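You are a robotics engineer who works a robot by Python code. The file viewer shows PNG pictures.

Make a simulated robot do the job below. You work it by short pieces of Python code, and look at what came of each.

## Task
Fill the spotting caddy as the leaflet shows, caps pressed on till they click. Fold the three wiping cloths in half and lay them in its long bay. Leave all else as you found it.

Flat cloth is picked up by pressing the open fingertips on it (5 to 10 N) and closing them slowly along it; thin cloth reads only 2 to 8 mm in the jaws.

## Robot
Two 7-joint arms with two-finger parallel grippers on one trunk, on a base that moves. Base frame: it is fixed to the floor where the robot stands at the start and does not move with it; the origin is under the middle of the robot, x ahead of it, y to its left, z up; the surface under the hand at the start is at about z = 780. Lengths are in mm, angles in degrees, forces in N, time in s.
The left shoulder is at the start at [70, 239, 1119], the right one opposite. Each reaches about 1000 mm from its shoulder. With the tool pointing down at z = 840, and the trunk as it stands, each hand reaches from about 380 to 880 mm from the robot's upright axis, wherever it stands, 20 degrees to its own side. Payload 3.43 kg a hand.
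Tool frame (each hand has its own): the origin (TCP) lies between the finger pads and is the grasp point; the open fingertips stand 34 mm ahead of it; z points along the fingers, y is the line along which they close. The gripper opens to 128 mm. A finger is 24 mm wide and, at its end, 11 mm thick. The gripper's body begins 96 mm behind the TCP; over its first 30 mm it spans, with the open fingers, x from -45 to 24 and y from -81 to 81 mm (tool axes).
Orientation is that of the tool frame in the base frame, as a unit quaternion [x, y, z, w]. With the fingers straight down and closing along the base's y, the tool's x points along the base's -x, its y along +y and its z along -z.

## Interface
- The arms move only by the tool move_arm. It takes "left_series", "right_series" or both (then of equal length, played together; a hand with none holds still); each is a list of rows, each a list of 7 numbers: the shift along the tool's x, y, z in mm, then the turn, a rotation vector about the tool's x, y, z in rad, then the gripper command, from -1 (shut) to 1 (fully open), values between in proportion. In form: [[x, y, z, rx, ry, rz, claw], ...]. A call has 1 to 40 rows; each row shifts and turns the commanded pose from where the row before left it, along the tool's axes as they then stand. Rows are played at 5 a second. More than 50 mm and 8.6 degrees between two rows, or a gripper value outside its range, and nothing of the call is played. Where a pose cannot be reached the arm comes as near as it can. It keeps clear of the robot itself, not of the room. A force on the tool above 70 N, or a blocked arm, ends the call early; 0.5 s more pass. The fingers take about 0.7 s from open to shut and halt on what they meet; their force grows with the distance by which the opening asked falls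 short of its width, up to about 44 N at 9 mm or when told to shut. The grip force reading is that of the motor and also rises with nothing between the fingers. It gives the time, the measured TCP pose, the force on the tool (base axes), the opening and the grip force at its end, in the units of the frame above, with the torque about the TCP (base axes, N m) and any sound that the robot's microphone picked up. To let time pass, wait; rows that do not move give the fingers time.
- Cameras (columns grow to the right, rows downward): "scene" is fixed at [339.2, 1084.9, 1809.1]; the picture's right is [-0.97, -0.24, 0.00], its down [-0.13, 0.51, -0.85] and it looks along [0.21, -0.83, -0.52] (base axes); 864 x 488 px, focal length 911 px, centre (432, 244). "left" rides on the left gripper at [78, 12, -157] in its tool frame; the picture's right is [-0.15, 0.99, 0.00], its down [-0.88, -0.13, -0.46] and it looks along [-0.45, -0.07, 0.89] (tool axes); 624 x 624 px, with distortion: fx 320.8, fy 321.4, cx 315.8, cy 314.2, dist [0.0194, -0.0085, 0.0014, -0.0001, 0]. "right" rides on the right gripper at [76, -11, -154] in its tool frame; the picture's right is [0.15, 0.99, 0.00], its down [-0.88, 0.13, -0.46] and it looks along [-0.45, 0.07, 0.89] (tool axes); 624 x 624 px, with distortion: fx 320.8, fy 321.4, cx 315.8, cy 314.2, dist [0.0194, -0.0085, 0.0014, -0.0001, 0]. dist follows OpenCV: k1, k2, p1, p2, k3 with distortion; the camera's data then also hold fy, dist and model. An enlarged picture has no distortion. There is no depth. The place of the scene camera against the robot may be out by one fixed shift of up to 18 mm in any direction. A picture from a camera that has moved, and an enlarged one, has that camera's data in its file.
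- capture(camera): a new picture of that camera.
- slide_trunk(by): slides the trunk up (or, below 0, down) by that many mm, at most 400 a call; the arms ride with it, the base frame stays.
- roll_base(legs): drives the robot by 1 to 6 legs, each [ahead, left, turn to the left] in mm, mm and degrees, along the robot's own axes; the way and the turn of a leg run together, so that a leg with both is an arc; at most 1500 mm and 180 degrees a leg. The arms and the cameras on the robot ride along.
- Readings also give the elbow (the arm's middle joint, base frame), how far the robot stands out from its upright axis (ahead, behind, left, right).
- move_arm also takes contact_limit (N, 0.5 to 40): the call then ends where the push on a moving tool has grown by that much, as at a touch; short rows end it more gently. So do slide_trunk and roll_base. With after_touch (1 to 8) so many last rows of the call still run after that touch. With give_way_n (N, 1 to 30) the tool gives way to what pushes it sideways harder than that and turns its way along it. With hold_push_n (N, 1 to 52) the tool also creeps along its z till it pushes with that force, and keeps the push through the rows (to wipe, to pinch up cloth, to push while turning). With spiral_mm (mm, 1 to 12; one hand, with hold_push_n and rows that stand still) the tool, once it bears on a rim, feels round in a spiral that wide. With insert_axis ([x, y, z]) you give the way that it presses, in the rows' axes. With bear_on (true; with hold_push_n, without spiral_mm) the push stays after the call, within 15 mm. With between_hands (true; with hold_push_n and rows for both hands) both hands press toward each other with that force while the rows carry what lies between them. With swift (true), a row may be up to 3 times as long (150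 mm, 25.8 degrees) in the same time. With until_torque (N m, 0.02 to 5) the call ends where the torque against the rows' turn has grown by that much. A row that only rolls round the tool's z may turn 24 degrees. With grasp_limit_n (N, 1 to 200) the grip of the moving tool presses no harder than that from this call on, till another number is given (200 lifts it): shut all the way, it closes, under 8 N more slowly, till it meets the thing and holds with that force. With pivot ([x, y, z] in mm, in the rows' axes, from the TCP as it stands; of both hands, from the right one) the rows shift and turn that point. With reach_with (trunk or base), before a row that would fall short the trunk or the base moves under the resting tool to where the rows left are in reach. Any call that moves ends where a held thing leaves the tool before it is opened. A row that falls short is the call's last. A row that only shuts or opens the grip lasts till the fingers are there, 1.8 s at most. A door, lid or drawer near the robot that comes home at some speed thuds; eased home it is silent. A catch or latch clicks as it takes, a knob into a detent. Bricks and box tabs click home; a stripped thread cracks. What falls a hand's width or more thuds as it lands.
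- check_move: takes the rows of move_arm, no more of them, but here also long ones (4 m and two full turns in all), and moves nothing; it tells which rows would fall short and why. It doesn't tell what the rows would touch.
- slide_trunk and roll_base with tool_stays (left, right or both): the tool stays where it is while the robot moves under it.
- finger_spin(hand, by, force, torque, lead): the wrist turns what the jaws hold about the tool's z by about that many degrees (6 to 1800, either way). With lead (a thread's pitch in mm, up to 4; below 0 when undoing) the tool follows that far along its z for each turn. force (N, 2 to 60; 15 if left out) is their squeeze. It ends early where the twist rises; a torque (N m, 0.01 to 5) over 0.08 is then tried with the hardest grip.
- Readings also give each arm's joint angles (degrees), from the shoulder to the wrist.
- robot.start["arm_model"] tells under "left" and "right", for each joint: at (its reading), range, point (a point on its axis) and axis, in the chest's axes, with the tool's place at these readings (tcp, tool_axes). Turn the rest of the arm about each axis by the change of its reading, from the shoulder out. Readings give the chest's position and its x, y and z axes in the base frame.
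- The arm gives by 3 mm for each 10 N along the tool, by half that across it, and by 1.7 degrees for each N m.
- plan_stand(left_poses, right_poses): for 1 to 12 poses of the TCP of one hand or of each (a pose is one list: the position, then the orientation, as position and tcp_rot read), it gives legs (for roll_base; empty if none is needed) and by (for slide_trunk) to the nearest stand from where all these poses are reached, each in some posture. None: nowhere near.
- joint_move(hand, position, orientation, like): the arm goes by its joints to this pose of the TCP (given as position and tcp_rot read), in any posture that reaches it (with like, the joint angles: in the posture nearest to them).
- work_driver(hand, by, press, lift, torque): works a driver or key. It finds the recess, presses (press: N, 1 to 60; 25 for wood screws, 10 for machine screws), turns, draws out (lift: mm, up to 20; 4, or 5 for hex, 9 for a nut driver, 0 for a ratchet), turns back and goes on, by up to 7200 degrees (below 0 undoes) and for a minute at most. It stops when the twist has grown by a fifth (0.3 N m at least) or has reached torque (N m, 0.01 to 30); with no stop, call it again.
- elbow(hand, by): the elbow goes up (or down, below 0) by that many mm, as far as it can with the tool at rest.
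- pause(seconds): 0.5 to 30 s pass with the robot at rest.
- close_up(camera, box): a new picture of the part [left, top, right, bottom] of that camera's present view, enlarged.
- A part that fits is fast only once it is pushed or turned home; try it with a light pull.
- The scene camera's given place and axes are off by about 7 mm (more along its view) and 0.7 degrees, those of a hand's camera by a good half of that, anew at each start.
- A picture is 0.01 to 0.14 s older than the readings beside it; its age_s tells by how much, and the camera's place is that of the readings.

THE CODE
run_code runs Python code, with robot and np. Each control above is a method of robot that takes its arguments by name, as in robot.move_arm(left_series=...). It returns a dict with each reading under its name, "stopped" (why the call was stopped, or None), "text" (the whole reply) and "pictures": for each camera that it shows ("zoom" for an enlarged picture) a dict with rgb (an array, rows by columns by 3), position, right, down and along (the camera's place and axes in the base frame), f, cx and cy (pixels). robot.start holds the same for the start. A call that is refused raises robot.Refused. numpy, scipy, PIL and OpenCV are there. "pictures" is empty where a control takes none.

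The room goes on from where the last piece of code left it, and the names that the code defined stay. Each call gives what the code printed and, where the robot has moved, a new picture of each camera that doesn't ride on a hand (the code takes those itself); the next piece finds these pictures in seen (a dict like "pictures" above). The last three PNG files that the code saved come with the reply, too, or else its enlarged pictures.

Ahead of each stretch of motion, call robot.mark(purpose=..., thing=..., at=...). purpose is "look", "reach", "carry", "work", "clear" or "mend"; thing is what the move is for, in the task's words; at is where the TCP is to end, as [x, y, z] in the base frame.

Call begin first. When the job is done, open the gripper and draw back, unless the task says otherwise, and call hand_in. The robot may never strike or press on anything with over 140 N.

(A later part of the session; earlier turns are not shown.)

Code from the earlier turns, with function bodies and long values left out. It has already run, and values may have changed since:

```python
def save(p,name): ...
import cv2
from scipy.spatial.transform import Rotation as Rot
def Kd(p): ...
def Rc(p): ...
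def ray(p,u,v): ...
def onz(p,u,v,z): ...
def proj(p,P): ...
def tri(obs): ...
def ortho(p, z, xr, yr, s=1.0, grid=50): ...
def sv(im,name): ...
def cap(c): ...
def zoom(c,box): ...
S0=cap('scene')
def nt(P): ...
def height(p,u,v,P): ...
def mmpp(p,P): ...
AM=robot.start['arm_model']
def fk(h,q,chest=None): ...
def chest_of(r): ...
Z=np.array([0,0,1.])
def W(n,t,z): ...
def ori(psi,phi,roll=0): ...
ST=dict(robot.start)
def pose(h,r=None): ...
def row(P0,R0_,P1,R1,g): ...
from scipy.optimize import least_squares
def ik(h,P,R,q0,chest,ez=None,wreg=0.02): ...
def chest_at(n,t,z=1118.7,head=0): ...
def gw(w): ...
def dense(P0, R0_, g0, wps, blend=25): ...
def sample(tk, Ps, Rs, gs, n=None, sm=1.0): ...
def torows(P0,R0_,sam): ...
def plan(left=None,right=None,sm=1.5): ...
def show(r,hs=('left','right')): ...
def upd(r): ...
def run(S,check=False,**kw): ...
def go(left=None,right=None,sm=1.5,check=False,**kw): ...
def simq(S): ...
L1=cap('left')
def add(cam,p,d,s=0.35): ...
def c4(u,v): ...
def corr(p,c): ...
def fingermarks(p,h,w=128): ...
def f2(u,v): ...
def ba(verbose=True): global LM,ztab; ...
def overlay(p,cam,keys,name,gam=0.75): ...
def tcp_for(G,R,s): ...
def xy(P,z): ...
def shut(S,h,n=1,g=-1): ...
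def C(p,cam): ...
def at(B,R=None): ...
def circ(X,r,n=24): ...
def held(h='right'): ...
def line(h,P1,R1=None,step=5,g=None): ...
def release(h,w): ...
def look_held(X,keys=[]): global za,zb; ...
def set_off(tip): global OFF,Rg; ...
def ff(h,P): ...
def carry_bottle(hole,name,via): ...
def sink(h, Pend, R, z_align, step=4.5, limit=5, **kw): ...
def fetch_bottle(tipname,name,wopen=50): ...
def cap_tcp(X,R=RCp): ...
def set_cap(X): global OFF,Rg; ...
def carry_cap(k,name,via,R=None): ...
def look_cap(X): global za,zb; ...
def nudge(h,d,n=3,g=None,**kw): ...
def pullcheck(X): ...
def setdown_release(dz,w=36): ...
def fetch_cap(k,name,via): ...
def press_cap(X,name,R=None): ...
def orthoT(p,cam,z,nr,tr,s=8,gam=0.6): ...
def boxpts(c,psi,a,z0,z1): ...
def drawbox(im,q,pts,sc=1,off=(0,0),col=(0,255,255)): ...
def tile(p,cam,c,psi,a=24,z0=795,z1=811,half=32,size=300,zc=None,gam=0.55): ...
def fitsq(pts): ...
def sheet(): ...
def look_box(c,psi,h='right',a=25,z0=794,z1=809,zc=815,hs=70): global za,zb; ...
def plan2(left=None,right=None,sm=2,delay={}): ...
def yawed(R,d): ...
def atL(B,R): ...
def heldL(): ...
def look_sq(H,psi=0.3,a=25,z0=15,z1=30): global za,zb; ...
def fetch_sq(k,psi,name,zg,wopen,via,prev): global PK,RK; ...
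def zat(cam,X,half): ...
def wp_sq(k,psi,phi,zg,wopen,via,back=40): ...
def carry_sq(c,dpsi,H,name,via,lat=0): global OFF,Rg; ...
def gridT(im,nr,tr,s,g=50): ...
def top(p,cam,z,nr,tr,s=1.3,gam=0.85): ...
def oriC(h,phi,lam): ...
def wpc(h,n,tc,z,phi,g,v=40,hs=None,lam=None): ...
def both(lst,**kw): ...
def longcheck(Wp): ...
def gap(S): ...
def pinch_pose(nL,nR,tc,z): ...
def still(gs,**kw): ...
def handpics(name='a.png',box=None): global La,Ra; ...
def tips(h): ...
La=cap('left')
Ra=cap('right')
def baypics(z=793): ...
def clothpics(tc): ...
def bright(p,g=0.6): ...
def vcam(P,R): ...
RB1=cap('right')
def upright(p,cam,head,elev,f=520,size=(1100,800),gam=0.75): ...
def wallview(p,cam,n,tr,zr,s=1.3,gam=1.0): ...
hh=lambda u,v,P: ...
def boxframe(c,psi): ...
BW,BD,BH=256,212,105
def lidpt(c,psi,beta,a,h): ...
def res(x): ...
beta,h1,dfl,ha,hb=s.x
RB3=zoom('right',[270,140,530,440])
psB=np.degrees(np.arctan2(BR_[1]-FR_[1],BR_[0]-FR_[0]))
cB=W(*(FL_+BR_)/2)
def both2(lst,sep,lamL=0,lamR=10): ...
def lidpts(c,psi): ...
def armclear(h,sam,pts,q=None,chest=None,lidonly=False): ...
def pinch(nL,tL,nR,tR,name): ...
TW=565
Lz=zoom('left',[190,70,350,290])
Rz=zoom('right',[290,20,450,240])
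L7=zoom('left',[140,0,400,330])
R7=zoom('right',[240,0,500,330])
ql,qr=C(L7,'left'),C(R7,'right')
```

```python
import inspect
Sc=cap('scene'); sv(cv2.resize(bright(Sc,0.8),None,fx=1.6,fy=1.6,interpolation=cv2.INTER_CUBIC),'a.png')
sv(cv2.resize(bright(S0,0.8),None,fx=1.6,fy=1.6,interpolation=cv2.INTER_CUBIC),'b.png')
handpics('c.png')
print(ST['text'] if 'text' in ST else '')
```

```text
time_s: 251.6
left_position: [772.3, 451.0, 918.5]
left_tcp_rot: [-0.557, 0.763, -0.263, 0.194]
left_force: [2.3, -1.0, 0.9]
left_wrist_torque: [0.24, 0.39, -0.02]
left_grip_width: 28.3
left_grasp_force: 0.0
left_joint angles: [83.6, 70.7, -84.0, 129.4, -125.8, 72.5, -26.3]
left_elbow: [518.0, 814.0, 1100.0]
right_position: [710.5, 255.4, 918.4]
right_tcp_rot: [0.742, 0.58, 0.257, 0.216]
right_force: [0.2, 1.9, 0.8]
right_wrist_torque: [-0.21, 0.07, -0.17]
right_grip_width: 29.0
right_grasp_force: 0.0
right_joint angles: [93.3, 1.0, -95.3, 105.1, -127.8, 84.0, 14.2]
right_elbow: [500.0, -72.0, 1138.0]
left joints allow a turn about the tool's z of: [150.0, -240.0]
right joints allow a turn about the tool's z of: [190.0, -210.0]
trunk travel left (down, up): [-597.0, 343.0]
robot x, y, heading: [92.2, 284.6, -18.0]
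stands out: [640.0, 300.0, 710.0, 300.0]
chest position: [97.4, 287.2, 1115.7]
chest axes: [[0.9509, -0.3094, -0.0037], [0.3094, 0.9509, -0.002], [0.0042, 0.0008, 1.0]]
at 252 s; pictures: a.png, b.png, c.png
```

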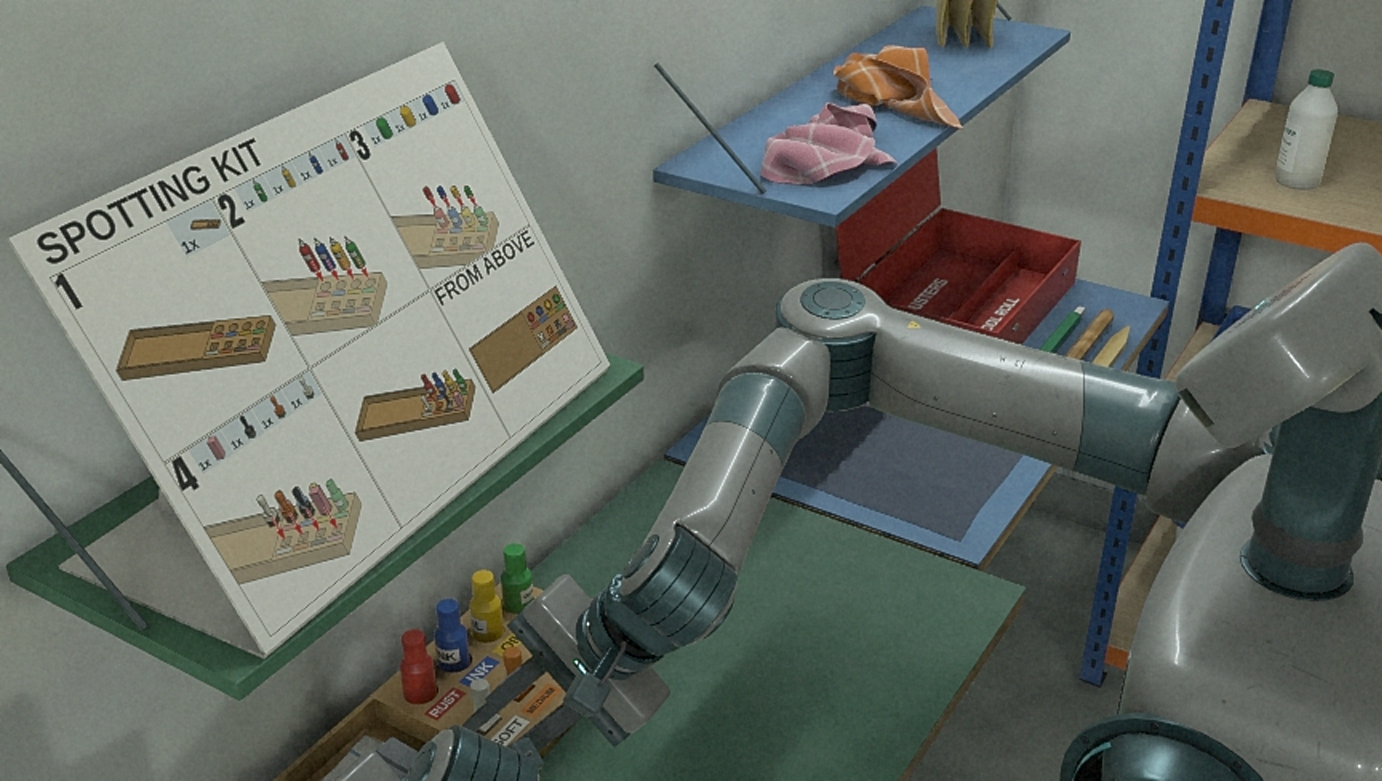

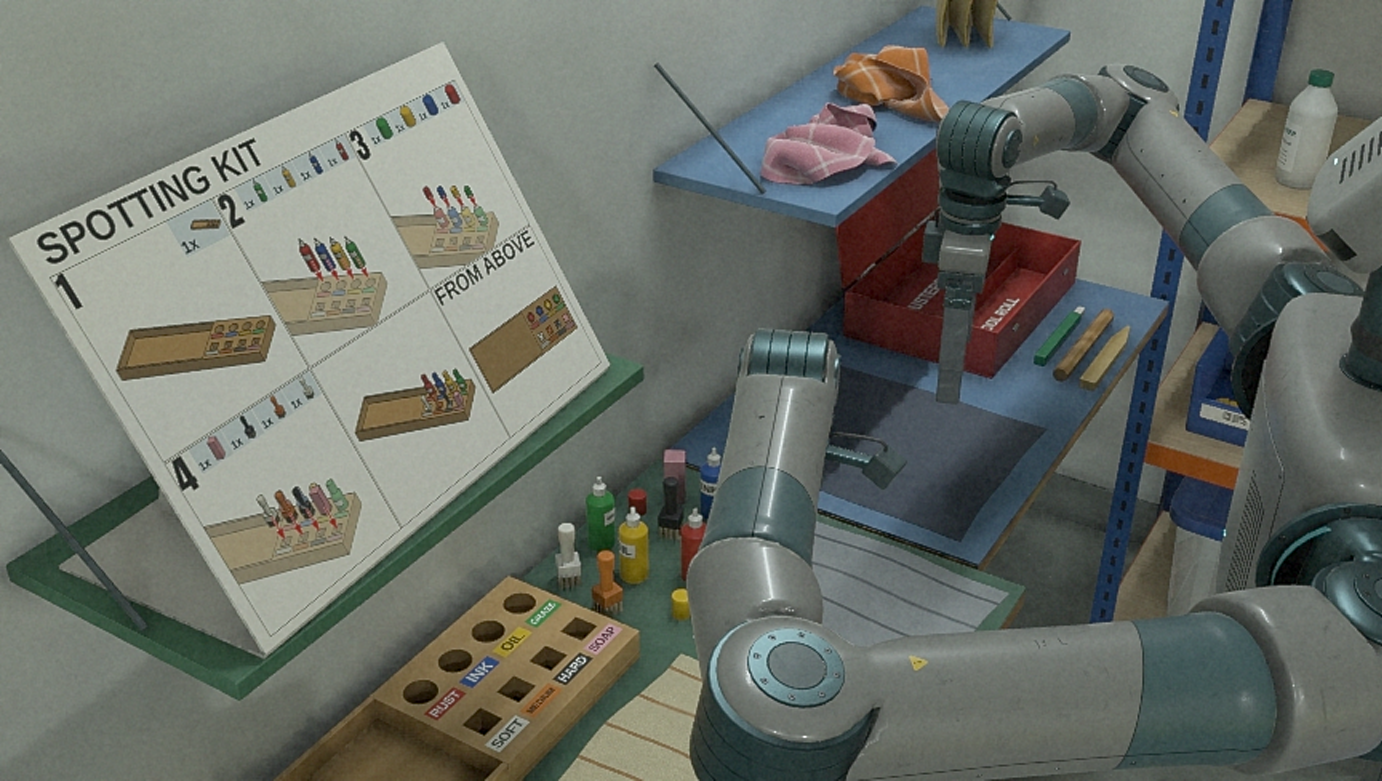

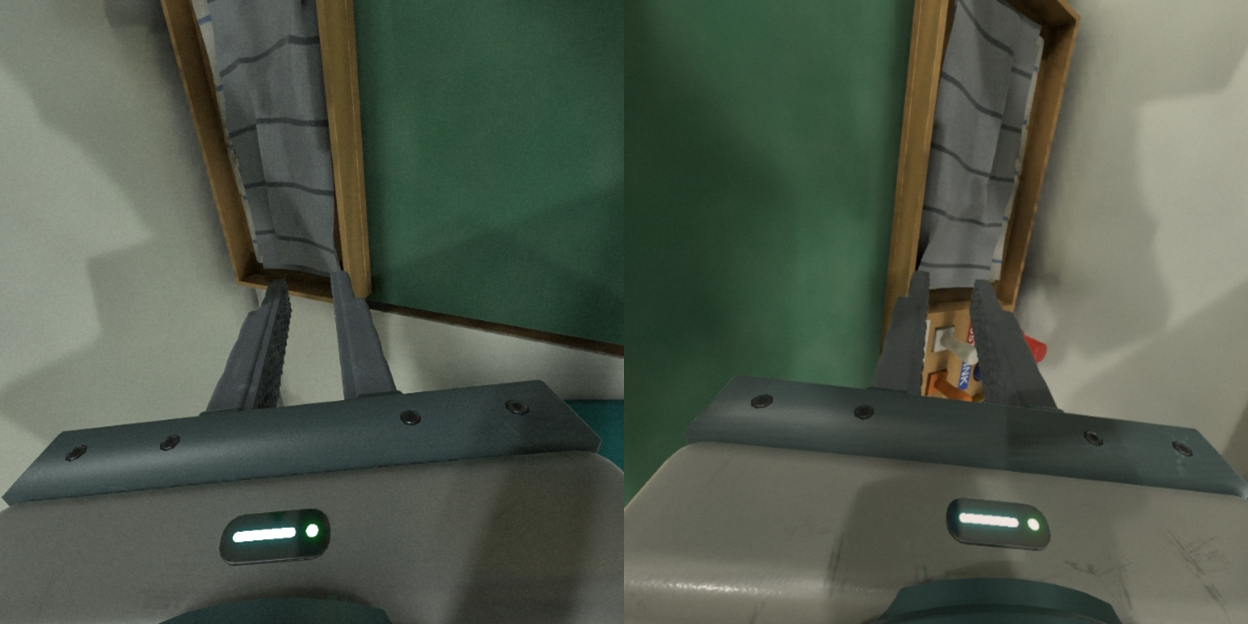

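```python
Lz=zoom('left',[120,0,440,320]); Rz=zoom('right',[200,0,520,320])
sv(np.hstack([bright(Lz,0.65),bright(Rz,0.65)]),'a.png')
sv(np.hstack([top(La,'left',803,(620,830),(420,740),2.5,0.65),top(Ra,'right',803,(620,830),(400,720),2.5,0.65)]),'b.png')
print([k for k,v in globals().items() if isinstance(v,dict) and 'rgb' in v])
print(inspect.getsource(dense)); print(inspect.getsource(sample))
```

```text
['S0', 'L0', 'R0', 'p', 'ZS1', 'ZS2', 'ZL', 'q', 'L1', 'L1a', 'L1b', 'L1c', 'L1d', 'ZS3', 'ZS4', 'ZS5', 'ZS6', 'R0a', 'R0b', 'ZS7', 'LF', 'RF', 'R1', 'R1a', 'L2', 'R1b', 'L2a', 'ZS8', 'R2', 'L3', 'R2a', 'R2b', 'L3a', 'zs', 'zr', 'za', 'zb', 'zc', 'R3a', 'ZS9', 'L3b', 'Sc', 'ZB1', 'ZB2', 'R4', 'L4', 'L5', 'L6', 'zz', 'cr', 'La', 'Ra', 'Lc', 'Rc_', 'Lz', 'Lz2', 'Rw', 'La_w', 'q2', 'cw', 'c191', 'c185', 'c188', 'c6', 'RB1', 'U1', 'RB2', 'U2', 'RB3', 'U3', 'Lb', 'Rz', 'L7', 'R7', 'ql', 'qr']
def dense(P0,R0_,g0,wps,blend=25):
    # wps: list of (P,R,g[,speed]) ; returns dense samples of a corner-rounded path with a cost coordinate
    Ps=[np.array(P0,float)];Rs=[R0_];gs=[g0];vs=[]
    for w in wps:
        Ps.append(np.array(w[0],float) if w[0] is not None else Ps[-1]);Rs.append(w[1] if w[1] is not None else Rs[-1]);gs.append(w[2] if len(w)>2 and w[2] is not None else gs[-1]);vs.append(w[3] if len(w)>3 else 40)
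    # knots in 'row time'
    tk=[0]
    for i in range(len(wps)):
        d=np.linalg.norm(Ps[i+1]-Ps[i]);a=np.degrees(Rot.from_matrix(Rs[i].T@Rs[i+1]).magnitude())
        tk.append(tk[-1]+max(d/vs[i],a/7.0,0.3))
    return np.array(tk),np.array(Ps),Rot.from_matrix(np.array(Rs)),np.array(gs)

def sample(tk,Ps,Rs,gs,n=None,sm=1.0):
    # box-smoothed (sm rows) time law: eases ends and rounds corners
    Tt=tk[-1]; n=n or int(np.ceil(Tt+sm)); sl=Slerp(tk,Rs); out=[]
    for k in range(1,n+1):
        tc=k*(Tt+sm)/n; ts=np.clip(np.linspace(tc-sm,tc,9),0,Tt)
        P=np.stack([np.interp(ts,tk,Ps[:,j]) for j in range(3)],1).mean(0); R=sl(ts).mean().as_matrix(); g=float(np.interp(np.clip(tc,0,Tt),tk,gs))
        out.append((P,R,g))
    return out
at 252 s; pictures: a.png, b.png
```

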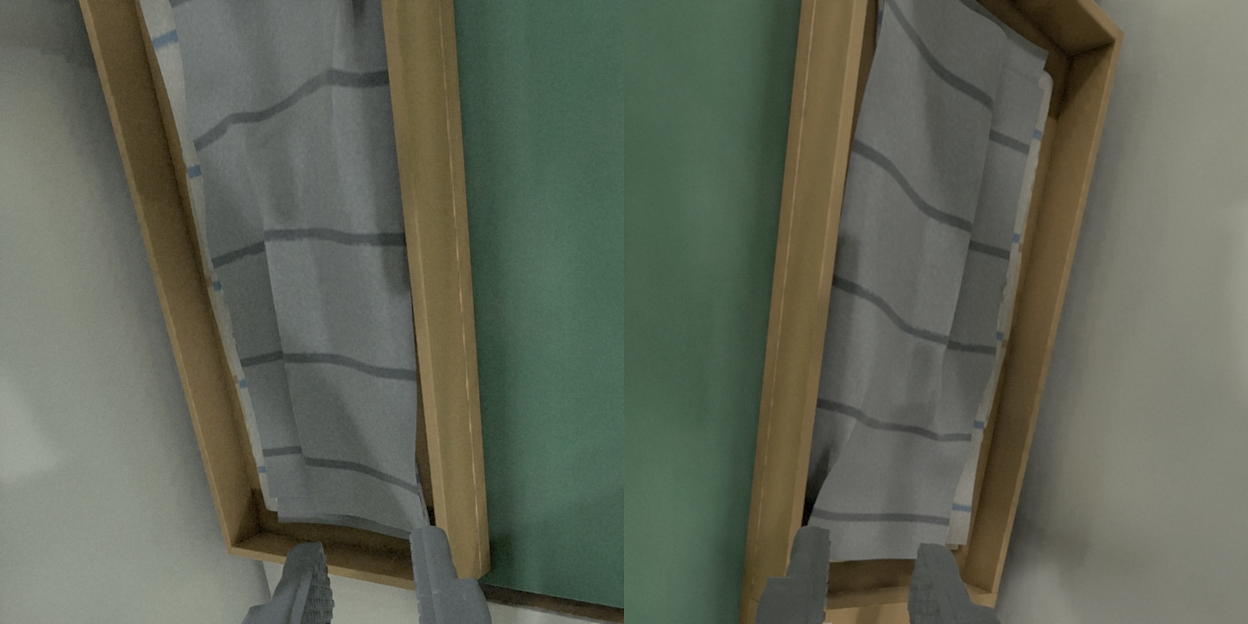

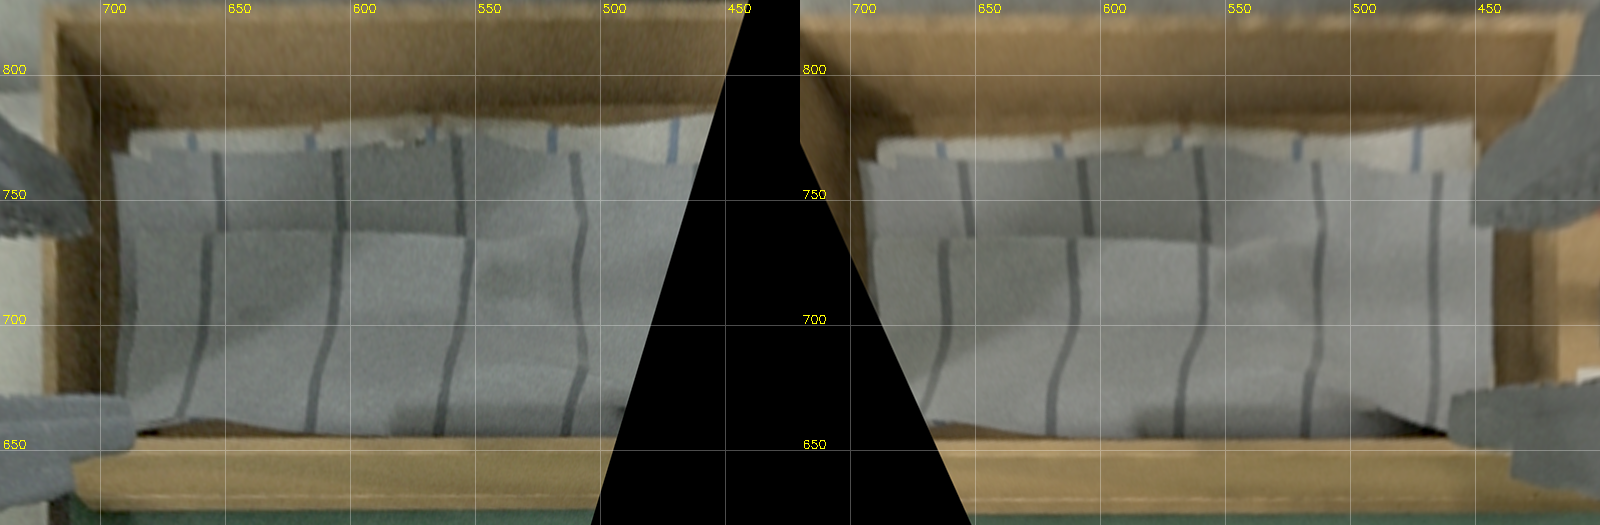

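```python
print(np.array(AM['left']['range']))
o,f,l=boxframe(cB,psB); print('box',nt(o),psB,BD,BH)
Pw=o-f*BD/2; print('front wall mid',nt(Pw))
Rg=yawed(oriC('left',0,0),psB)
Pab=Pw+Z*(955-780)
RR=ori(48,58,90); PR=W(500,410,955)
S=plan2(left=[(W(480,668,975),oriC('left',12,0),gw(45),35),(W(385,740,975),yawed(oriC('left',3,0),12),gw(55),35),(Pab,Rg,gw(60),30)],
        right=[(PR,RR,gw(110),30)],sm=2)
run(S,check=True); simq(S); print(gap(S))
print(armclear('left',S['left'],lidpts(cB,psB))[0])
for P,R,g in S['left']: print(nt(P).round(0),nt(P+34*R[:,2]).round(0)[2],end=' | ')
```

```text
[[ -66.  170.]
 [ -23.  147.]
 [-147.  147.]
 [   2.  144.]
 [-164.  164.]
 [-115.  115.]
 [-172.  172.]]
box [424.6 902.6 780. ] 24.637384044718925 212 105
front wall mid [328.3 858.5 780. ]
14 rows: every row is in reach
left 0 [  84.   70.  -84.  129. -123.   74.  -27.] 0.0 elb [ 249.  935. 1101.] wr [ 450.  664. 1113.]
left 4 [ 95.  73. -80. 131. -90.  94. -31.] 0.0 elb [ 231.  942. 1134.] wr [ 426.  674. 1202.]
left 8 [ 97.  88. -79. 133. -80. 101. -30.] 0.0 elb [ 121.  970. 1126.] wr [ 368.  753. 1208.]
left 12 [ 95. 101. -80. 127. -82. 102. -39.] 0.0 elb [  24.  970. 1115.] wr [ 331.  851. 1192.]
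left 13 [ 95. 102. -81. 126. -82. 102. -40.] 0.0 elb [  18.  969. 1114.] wr [ 328.  859. 1191.]
right 0 [  93.    2.  -96.  106. -129.   83.   13.] 0.0 elb [ 499.   80. 1138.] wr [ 450.  413. 1100.]
right 4 [  95.   11.  -99.  125. -143.   75.    7.] 0.0 elb [ 495.   10. 1146.] wr [ 392.  327. 1089.]
right 8 [  95.   19. -102.  136. -154.   66.   -2.] 0.0 elb [ 484.  -49. 1148.] wr [ 366.  261. 1080.]
right 12 [  95.   19. -102.  136. -154.   66.   -2.] 0.0 elb [ 484.  -49. 1148.] wr [ 366.  261. 1080.]
right 13 [  95.   19. -102.  136. -154.   66.   -2.] 0.0 elb [ 484.  -49. 1148.] wr [ 366.  261. 1080.]
[ 28.  45.  75. 107. 142. 180. 213. 241. 267. 294. 321. 348. 367. 374.]
[ 55.  64.  78.  94. 106. 115. 126. 134. 138. 138. 137. 136. 136. 136.]
[590. 665. 922.] 895.0 | [569. 665. 933.] 904.0 | [538. 666. 947.] 916.0 | [508. 667. 962.] 929.0 | [478. 675. 971.] 938.0 | [450. 691. 975.] 941.0 | [423. 711. 975.] 941.0 | [398. 732. 974.] 941.0 | [379. 756. 972.] 938.0 | [365. 781. 968.] 934.0 | [353. 807. 964.] 930.0 | [340. 833. 959.] 925.0 | [332. 851. 956.] 922.0 | [328. 858. 955.] 921.0 |
at 252 s; pictures: scene
```

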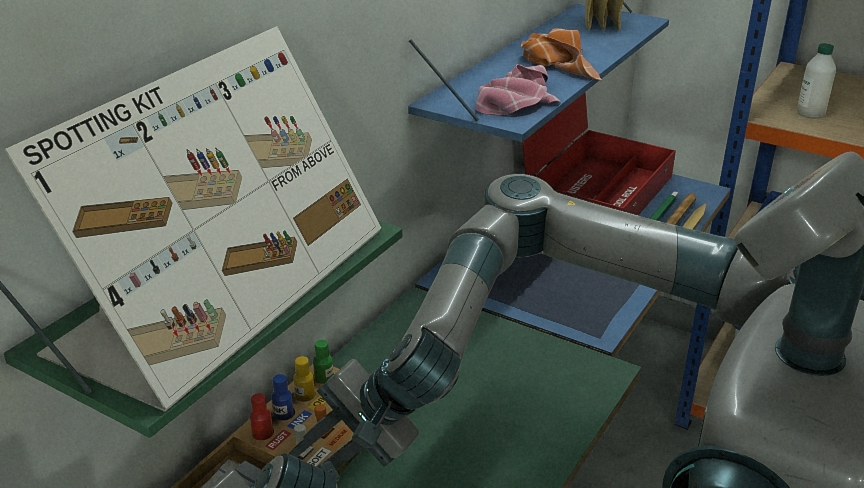

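```python
sv(upright(RB1,'right',105,-10,f=420,size=(1200,800))['rgb'],'a.png')
sv(upright(RB3,'right',100,-10,f=420,size=(1200,800))['rgb'],'b.png')
print(nt(RB1['position']),nt(RB3['position']))
```

```text
[354.9 356.8 980.8] [354.9 356.8 980.6]
at 252 s; pictures: a.png, b.png
```

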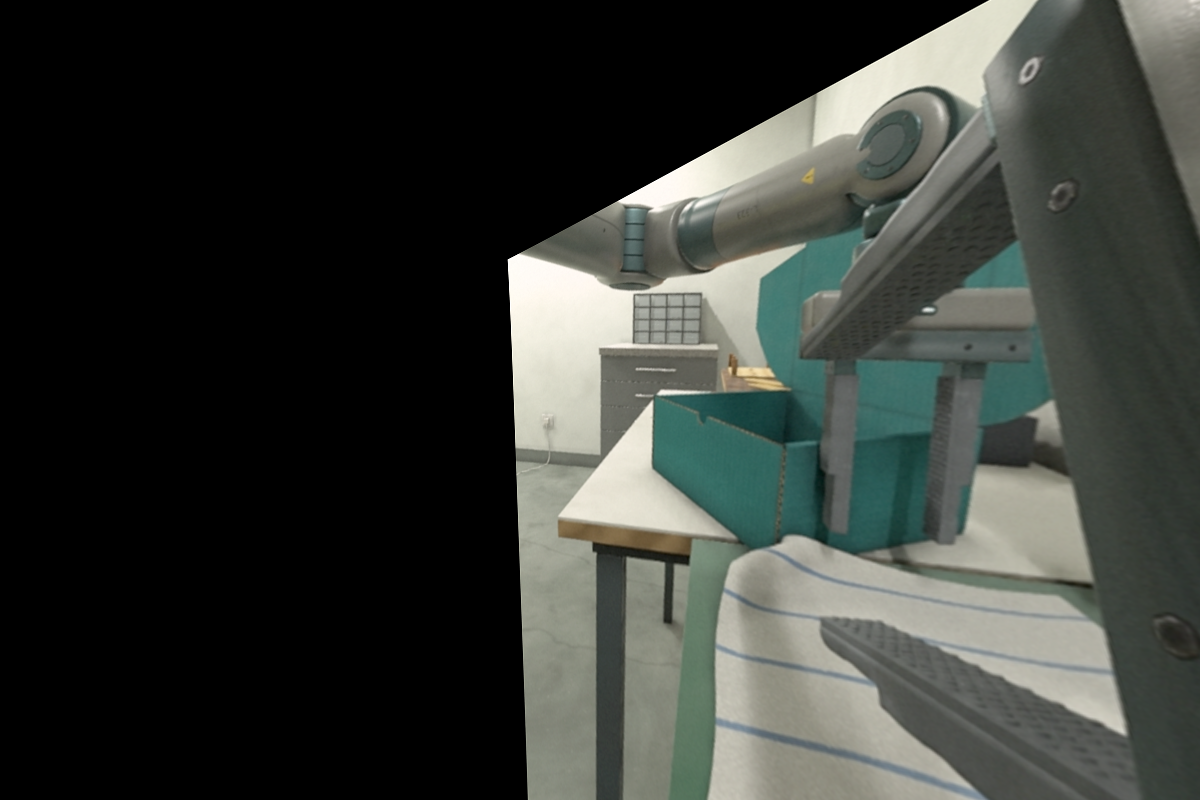

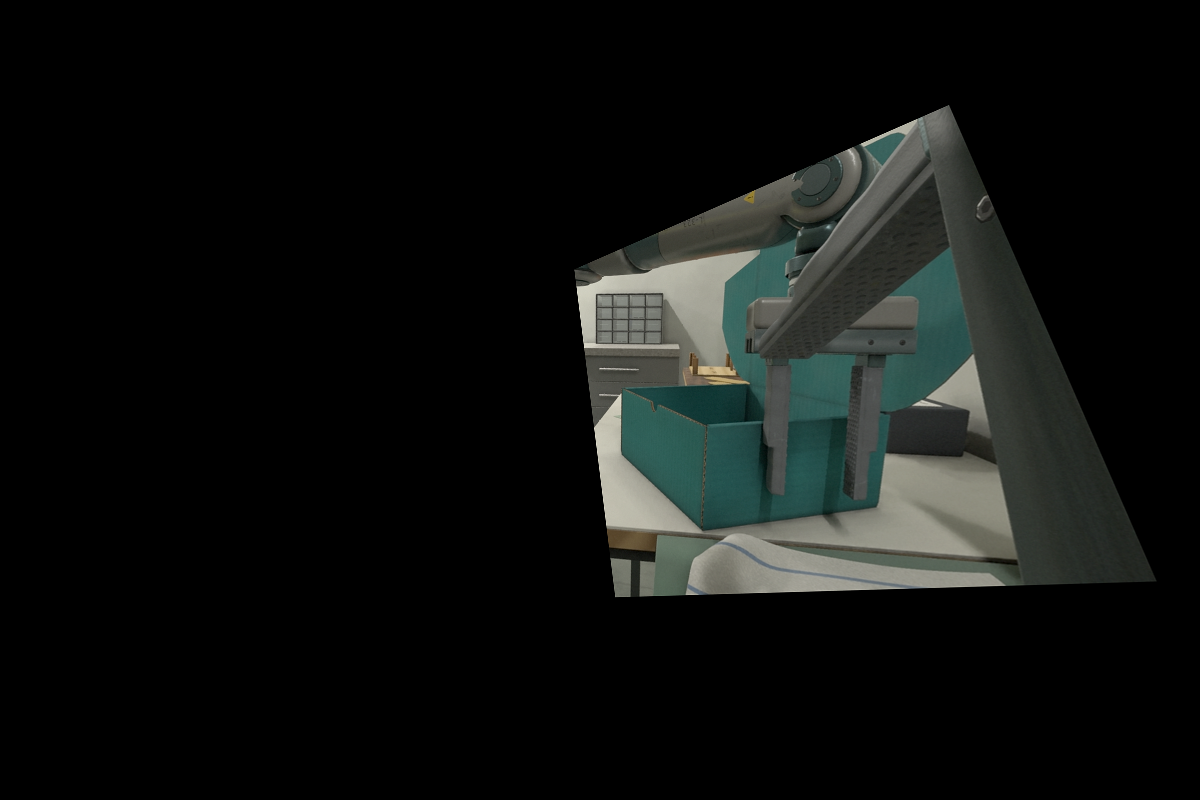

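```python
Pab=Pw-l*40+Z*(950-780)
S=plan2(left=[(W(480,668,975),oriC('left',12,0),gw(45),35),(W(395,730,972),yawed(oriC('left',3,0),12),gw(55),35),(Pab,Rg,gw(60),28)],
        right=[(PR,RR,gw(110),26)],sm=2)
print(armclear('left',S['left'],lidpts(cB,psB))[0],gap(S))
robot.mark(purpose='mend',thing='cardboard box pushed out of place on the next table',at=[float(x) for x in Pab])
r=run(S)
handpics('a.png')
sv(top(La,'left',885,(200,620),(720,1100),2.0,0.7),'b.png')
```

```text
[ 55.  64.  78.  94. 106. 115. 125. 132. 135. 135. 135. 136. 136.] [ 28.  45.  75. 107. 141. 179. 210. 237. 262. 287. 311. 329. 335.]
t 254.7 stopped None
left ntz [345.2 822.4 950.7] F [ 0.2 -0.  -0.6] w 60.1 gf 0.0 q [ 95.  98. -81. 129. -82. 101. -33.] elb [  48.  969. 1119.]
right ntz [499.8 409.8 955.9] F [-0.2  2.2  0.2] w 110.2 gf 0.1 q [  96.   19. -103.  136. -154.   66.   -1.] elb [ 484.  -49. 1151.]
{"left joints allow a turn about the tool's z of": [130.0, -200.0], "right joints allow a turn about the tool's z of": [250.0, -200.0]}
at 255 s; pictures: scene, a.png, b.png
```

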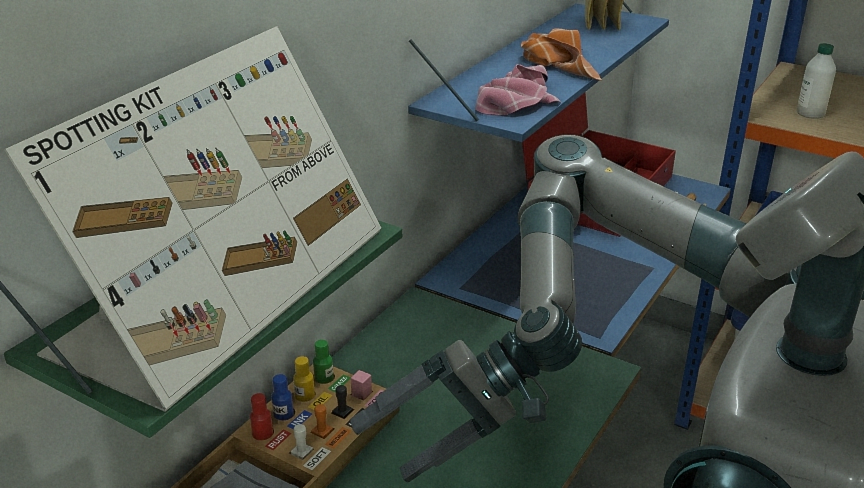

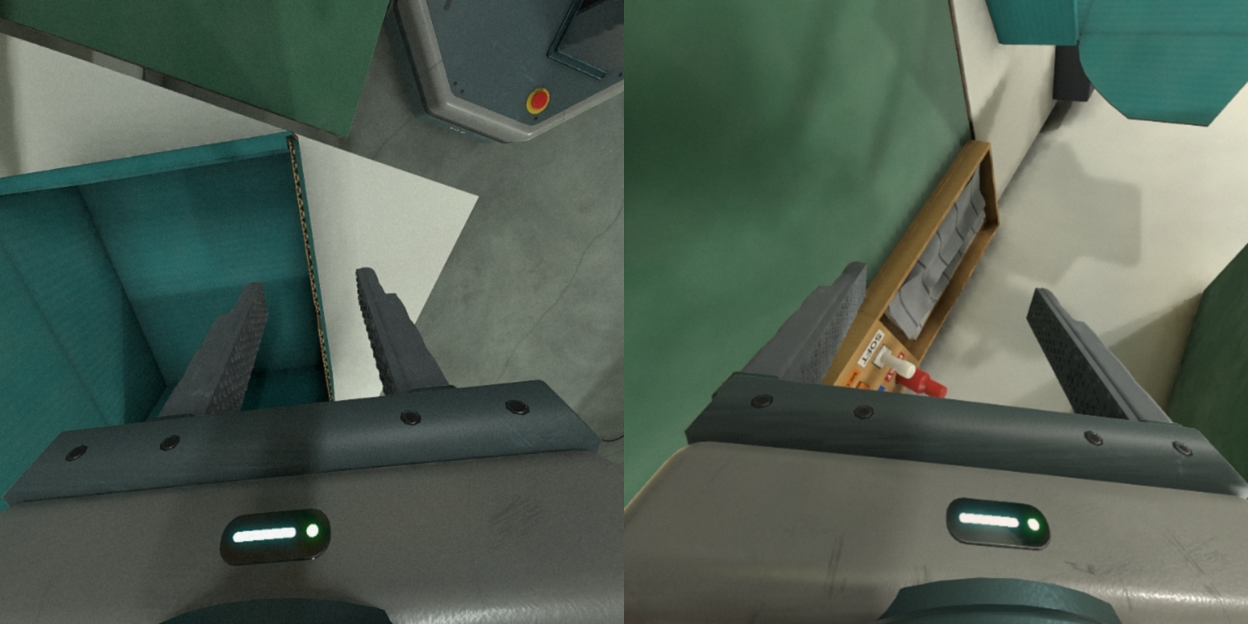

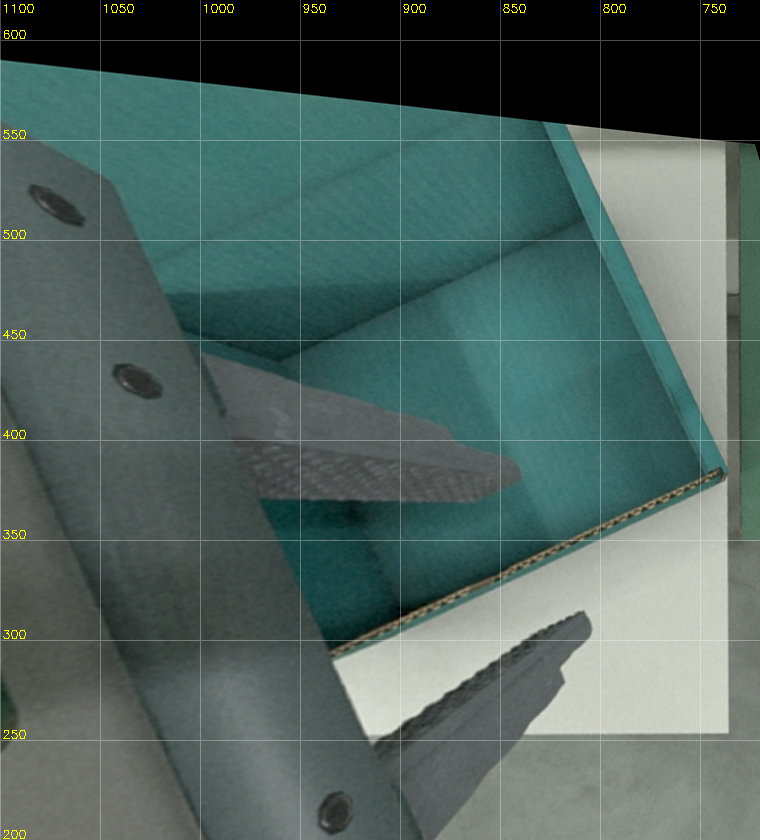

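```python
Sc=cap('scene'); Rpre=Ra; Spre=Sc
a=wallview(L1,'left',832,(400,1050),(780,1120),1.8); b=wallview(Ra,'right',832,(400,1050),(780,1120),1.8)
sv(np.vstack([a,b]),'a.png')
a=wallview(S0,'scene',835,(350,850),(780,1120),1.8); b=wallview(Sc,'scene',835,(350,850),(780,1120),1.8)
sv(np.vstack([a,b]),'b.png')
print(h1,ha,hb,dfl,beta)
```

```text
204.4379676233618 171.5830098652683 71.29885830930188 100.80186559560683 3.6855627560986113
at 255 s; pictures: a.png, b.png
```

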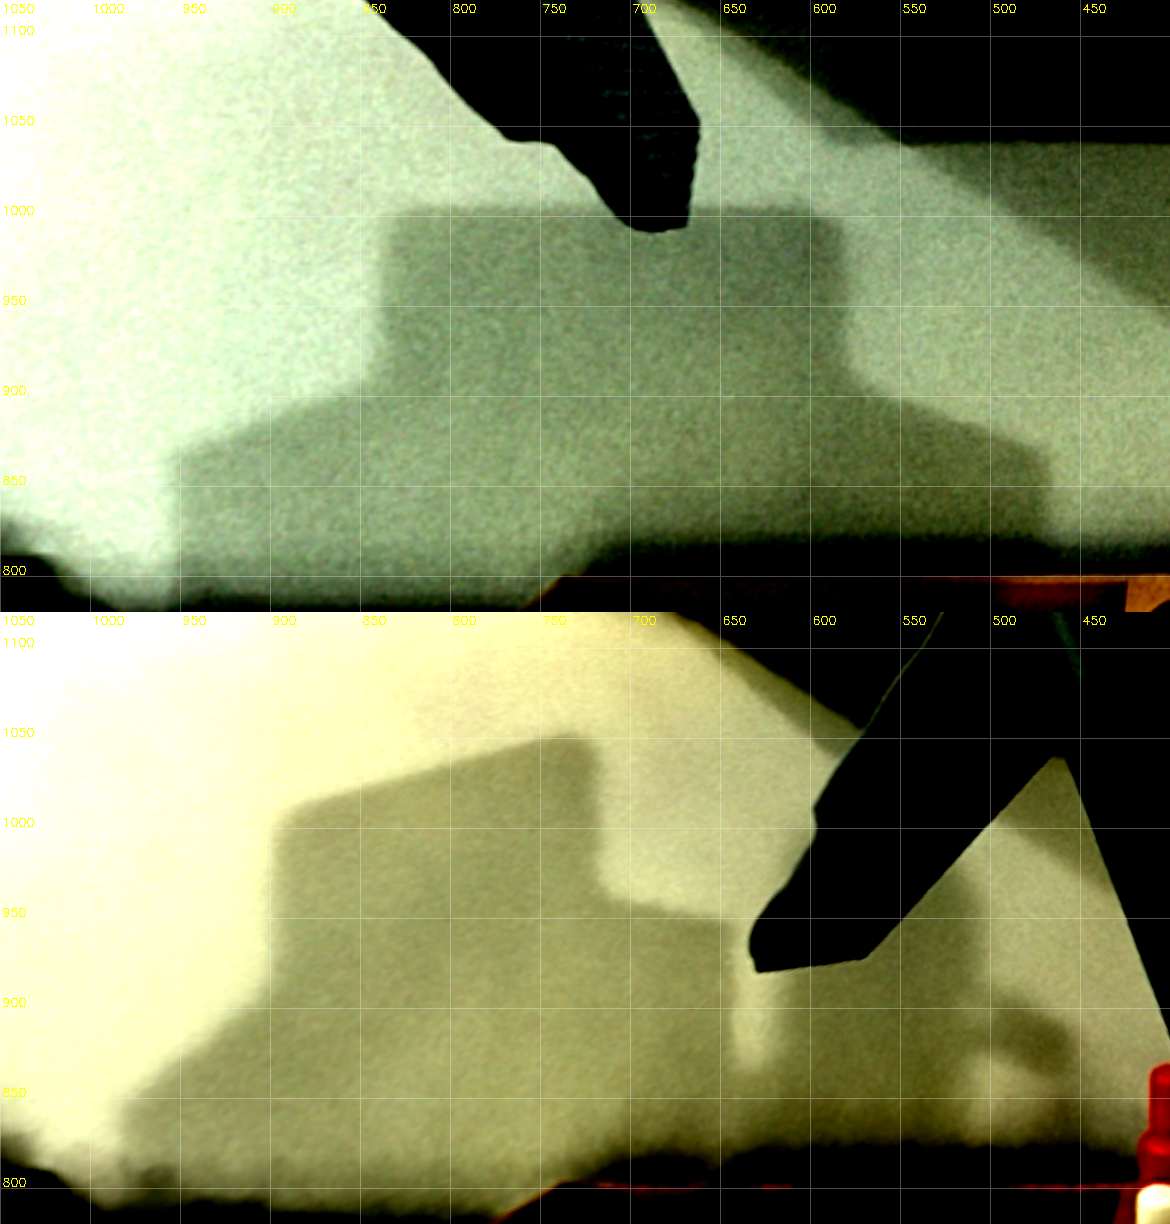

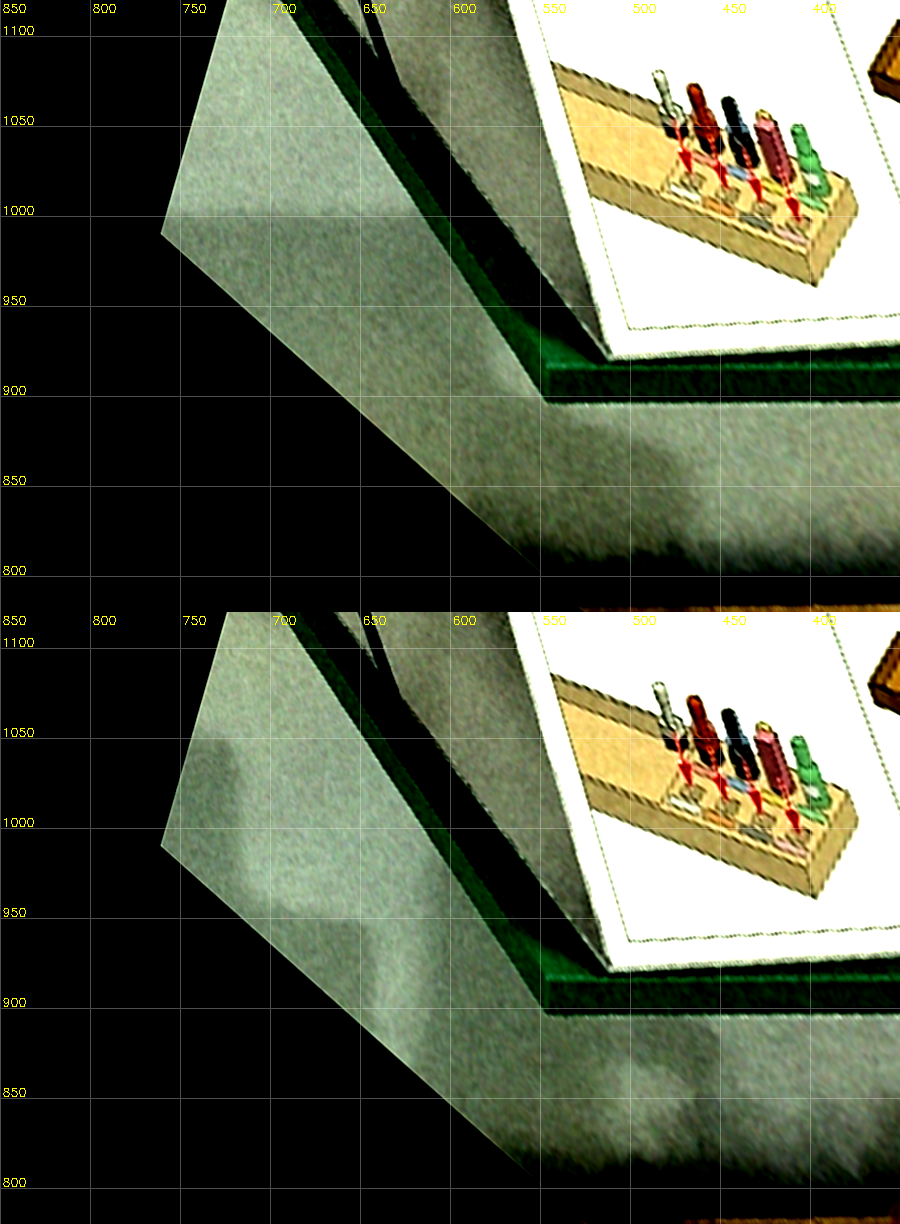

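```python
def sh(Lp,X):
    x=nt(X); u=(832-Lp[0])/(x[0]-Lp[0]); return (Lp+u*(x-Lp))[1:]
def feats(Lp,c,ps,at,ht,af,hf):
    o_=[]
    o_+=[sh(Lp,lidpt(c,ps,beta,at,250))[0],sh(Lp,lidpt(c,ps,beta,-at,250))[0]]
    o_+=list(sh(Lp,lidpt(c,ps,beta,af,hf)))+list(sh(Lp,lidpt(c,ps,beta,-af,hf)))
    A=sh(Lp,lidpt(c,ps,beta,at,ht));B=sh(Lp,lidpt(c,ps,beta,-at,ht))
    return o_,(lambda t:A[1]+(B[1]-A[1])*(t-A[0])/(B[0]-A[0]))
def res(x):
    Lp=x[:3];at,ht,af,hf=x[3:7]
    a,za=feats(Lp,cB,psB,at,ht,af,hf); b,zb=feats(Lp,W(x[7],x[8],780),x[9],at,ht,af,hf)
    return np.r_[np.array(a)-[898,719,985,843,642,947],za(745)-1050,za(875)-1017,np.array(b)-[838,581,955,868,467,868],zb(610)-1005,zb(815)-1005,(af-229)/3,(hf-171.6)/3,(ht-296)/3]
s=least_squares(res,[-3000,2500,2800,117,296,229,172,342,896,0]); print(s.x.round(1),s.fun.round(1))
```

```text
[-3037.8  2675.   2926.8   117.    291.9   222.7   170.3   363.1   887.2     0.2] [ 3.7  3.2 -3.5 -0.2 -2.6  1.5  2.  -2.4  1.9  2.4 -1.6 -0.8 -2.8  0.1  0.6  0.2 -2.1 -0.4 -1.4]
at 255 s; pictures: none, as the robot has not moved
```

```python
P0,R0_=pose('left'); Pg=P0.copy(); Pg[2]=872
robot.mark(purpose='mend',thing='cardboard box pushed out of place on the next table',at=[float(x) for x in Pg])
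S=plan(left=[(Pg,Rg,gw(24),22)],sm=2); S=shut(S,'left',1)
r=run(S,grasp_limit_n=20)
handpics('a.png')
```

```text
t 258.0 stopped None
left ntz [345.4 822.4 872.1] F [0.2 0.3 0. ] w 2.5 gf 41.3 q [ 87.  99. -88. 130. -91.  88. -34.] elb [  37.  968. 1119.]
{"left joints allow a turn about the tool's z of": [130.0, -200.0]}
at 258 s; pictures: scene, a.png
```

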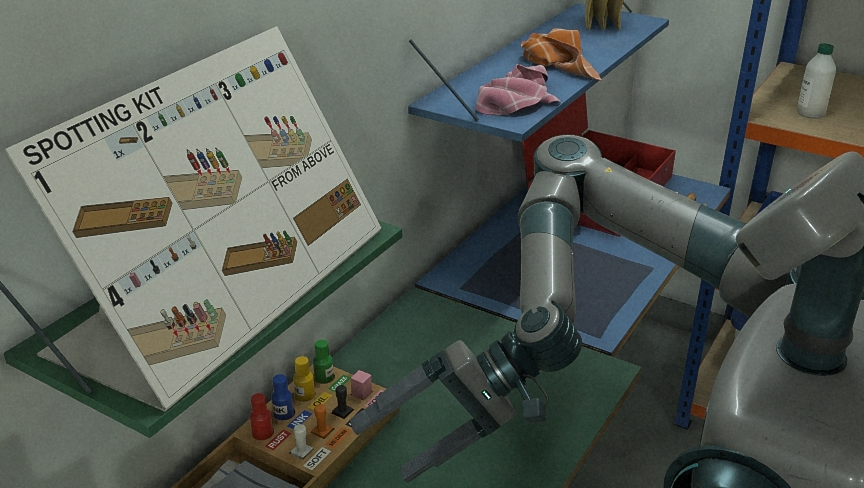

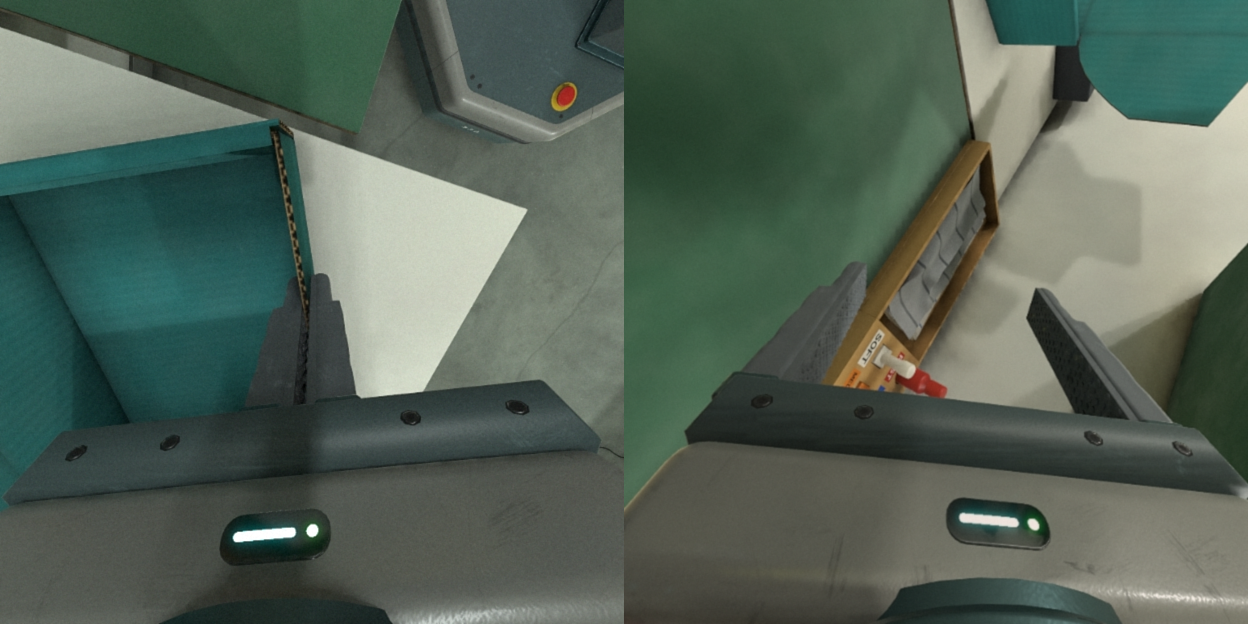

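```python
P0,R0_=pose('left'); cT=W(353,890,780); psT=0.0
c0=xy(cB,780); rel=P0-c0; n_=22; seq=[]
for k in range(1,n_+1):
    u=k/n_; u=0.5*(u-np.sin(2*np.pi*u)/(2*np.pi))+0.5*u
    d=(psT-psB)*u; Rz_=Rot.from_rotvec([0,0,np.radians(d)]).as_matrix()
    seq.append((c0+(cT-c0)*u+Rz_@rel,Rz_@R0_,-1))
S={'left':seq}; run(S,check=True)
print(nt(seq[-1][0]), armclear('left',seq[-1:],lidpts(cT,0))[0])
robot.mark(purpose='mend',thing='cardboard box pushed out of place on the next table',at=[float(x) for x in seq[-1][0]])
r=run(S,contact_limit=15)
handpics('a.png')
a=wallview(L1,'left',832,(400,1050),(780,1120),1.8); b=wallview(Ra,'right',832,(400,1050),(780,1120),1.8)
sv(np.vstack([a,b]),'b.png')
Sc=cap('scene')
a=wallview(S0,'scene',835,(350,850),(780,1120),1.8); b=wallview(Sc,'scene',835,(350,850),(780,1120),1.8)
sv(np.vstack([a,b]),'c.png')
```

```text
22 rows: every row is in reach
[247.6 850.1 872.1] [75.]
t 263.6 stopped None
left ntz [247.5 850.2 871.6] F [ 0.1 -0.1  0.6] w 2.9 gf 22.9 q [ 89. 116. -90. 137. -91.  88. -69.] elb [ -81.  941. 1120.]
{"left joints allow a turn about the tool's z of": [100.0, -240.0]}
at 264 s; pictures: scene, a.png, b.png, c.png
```

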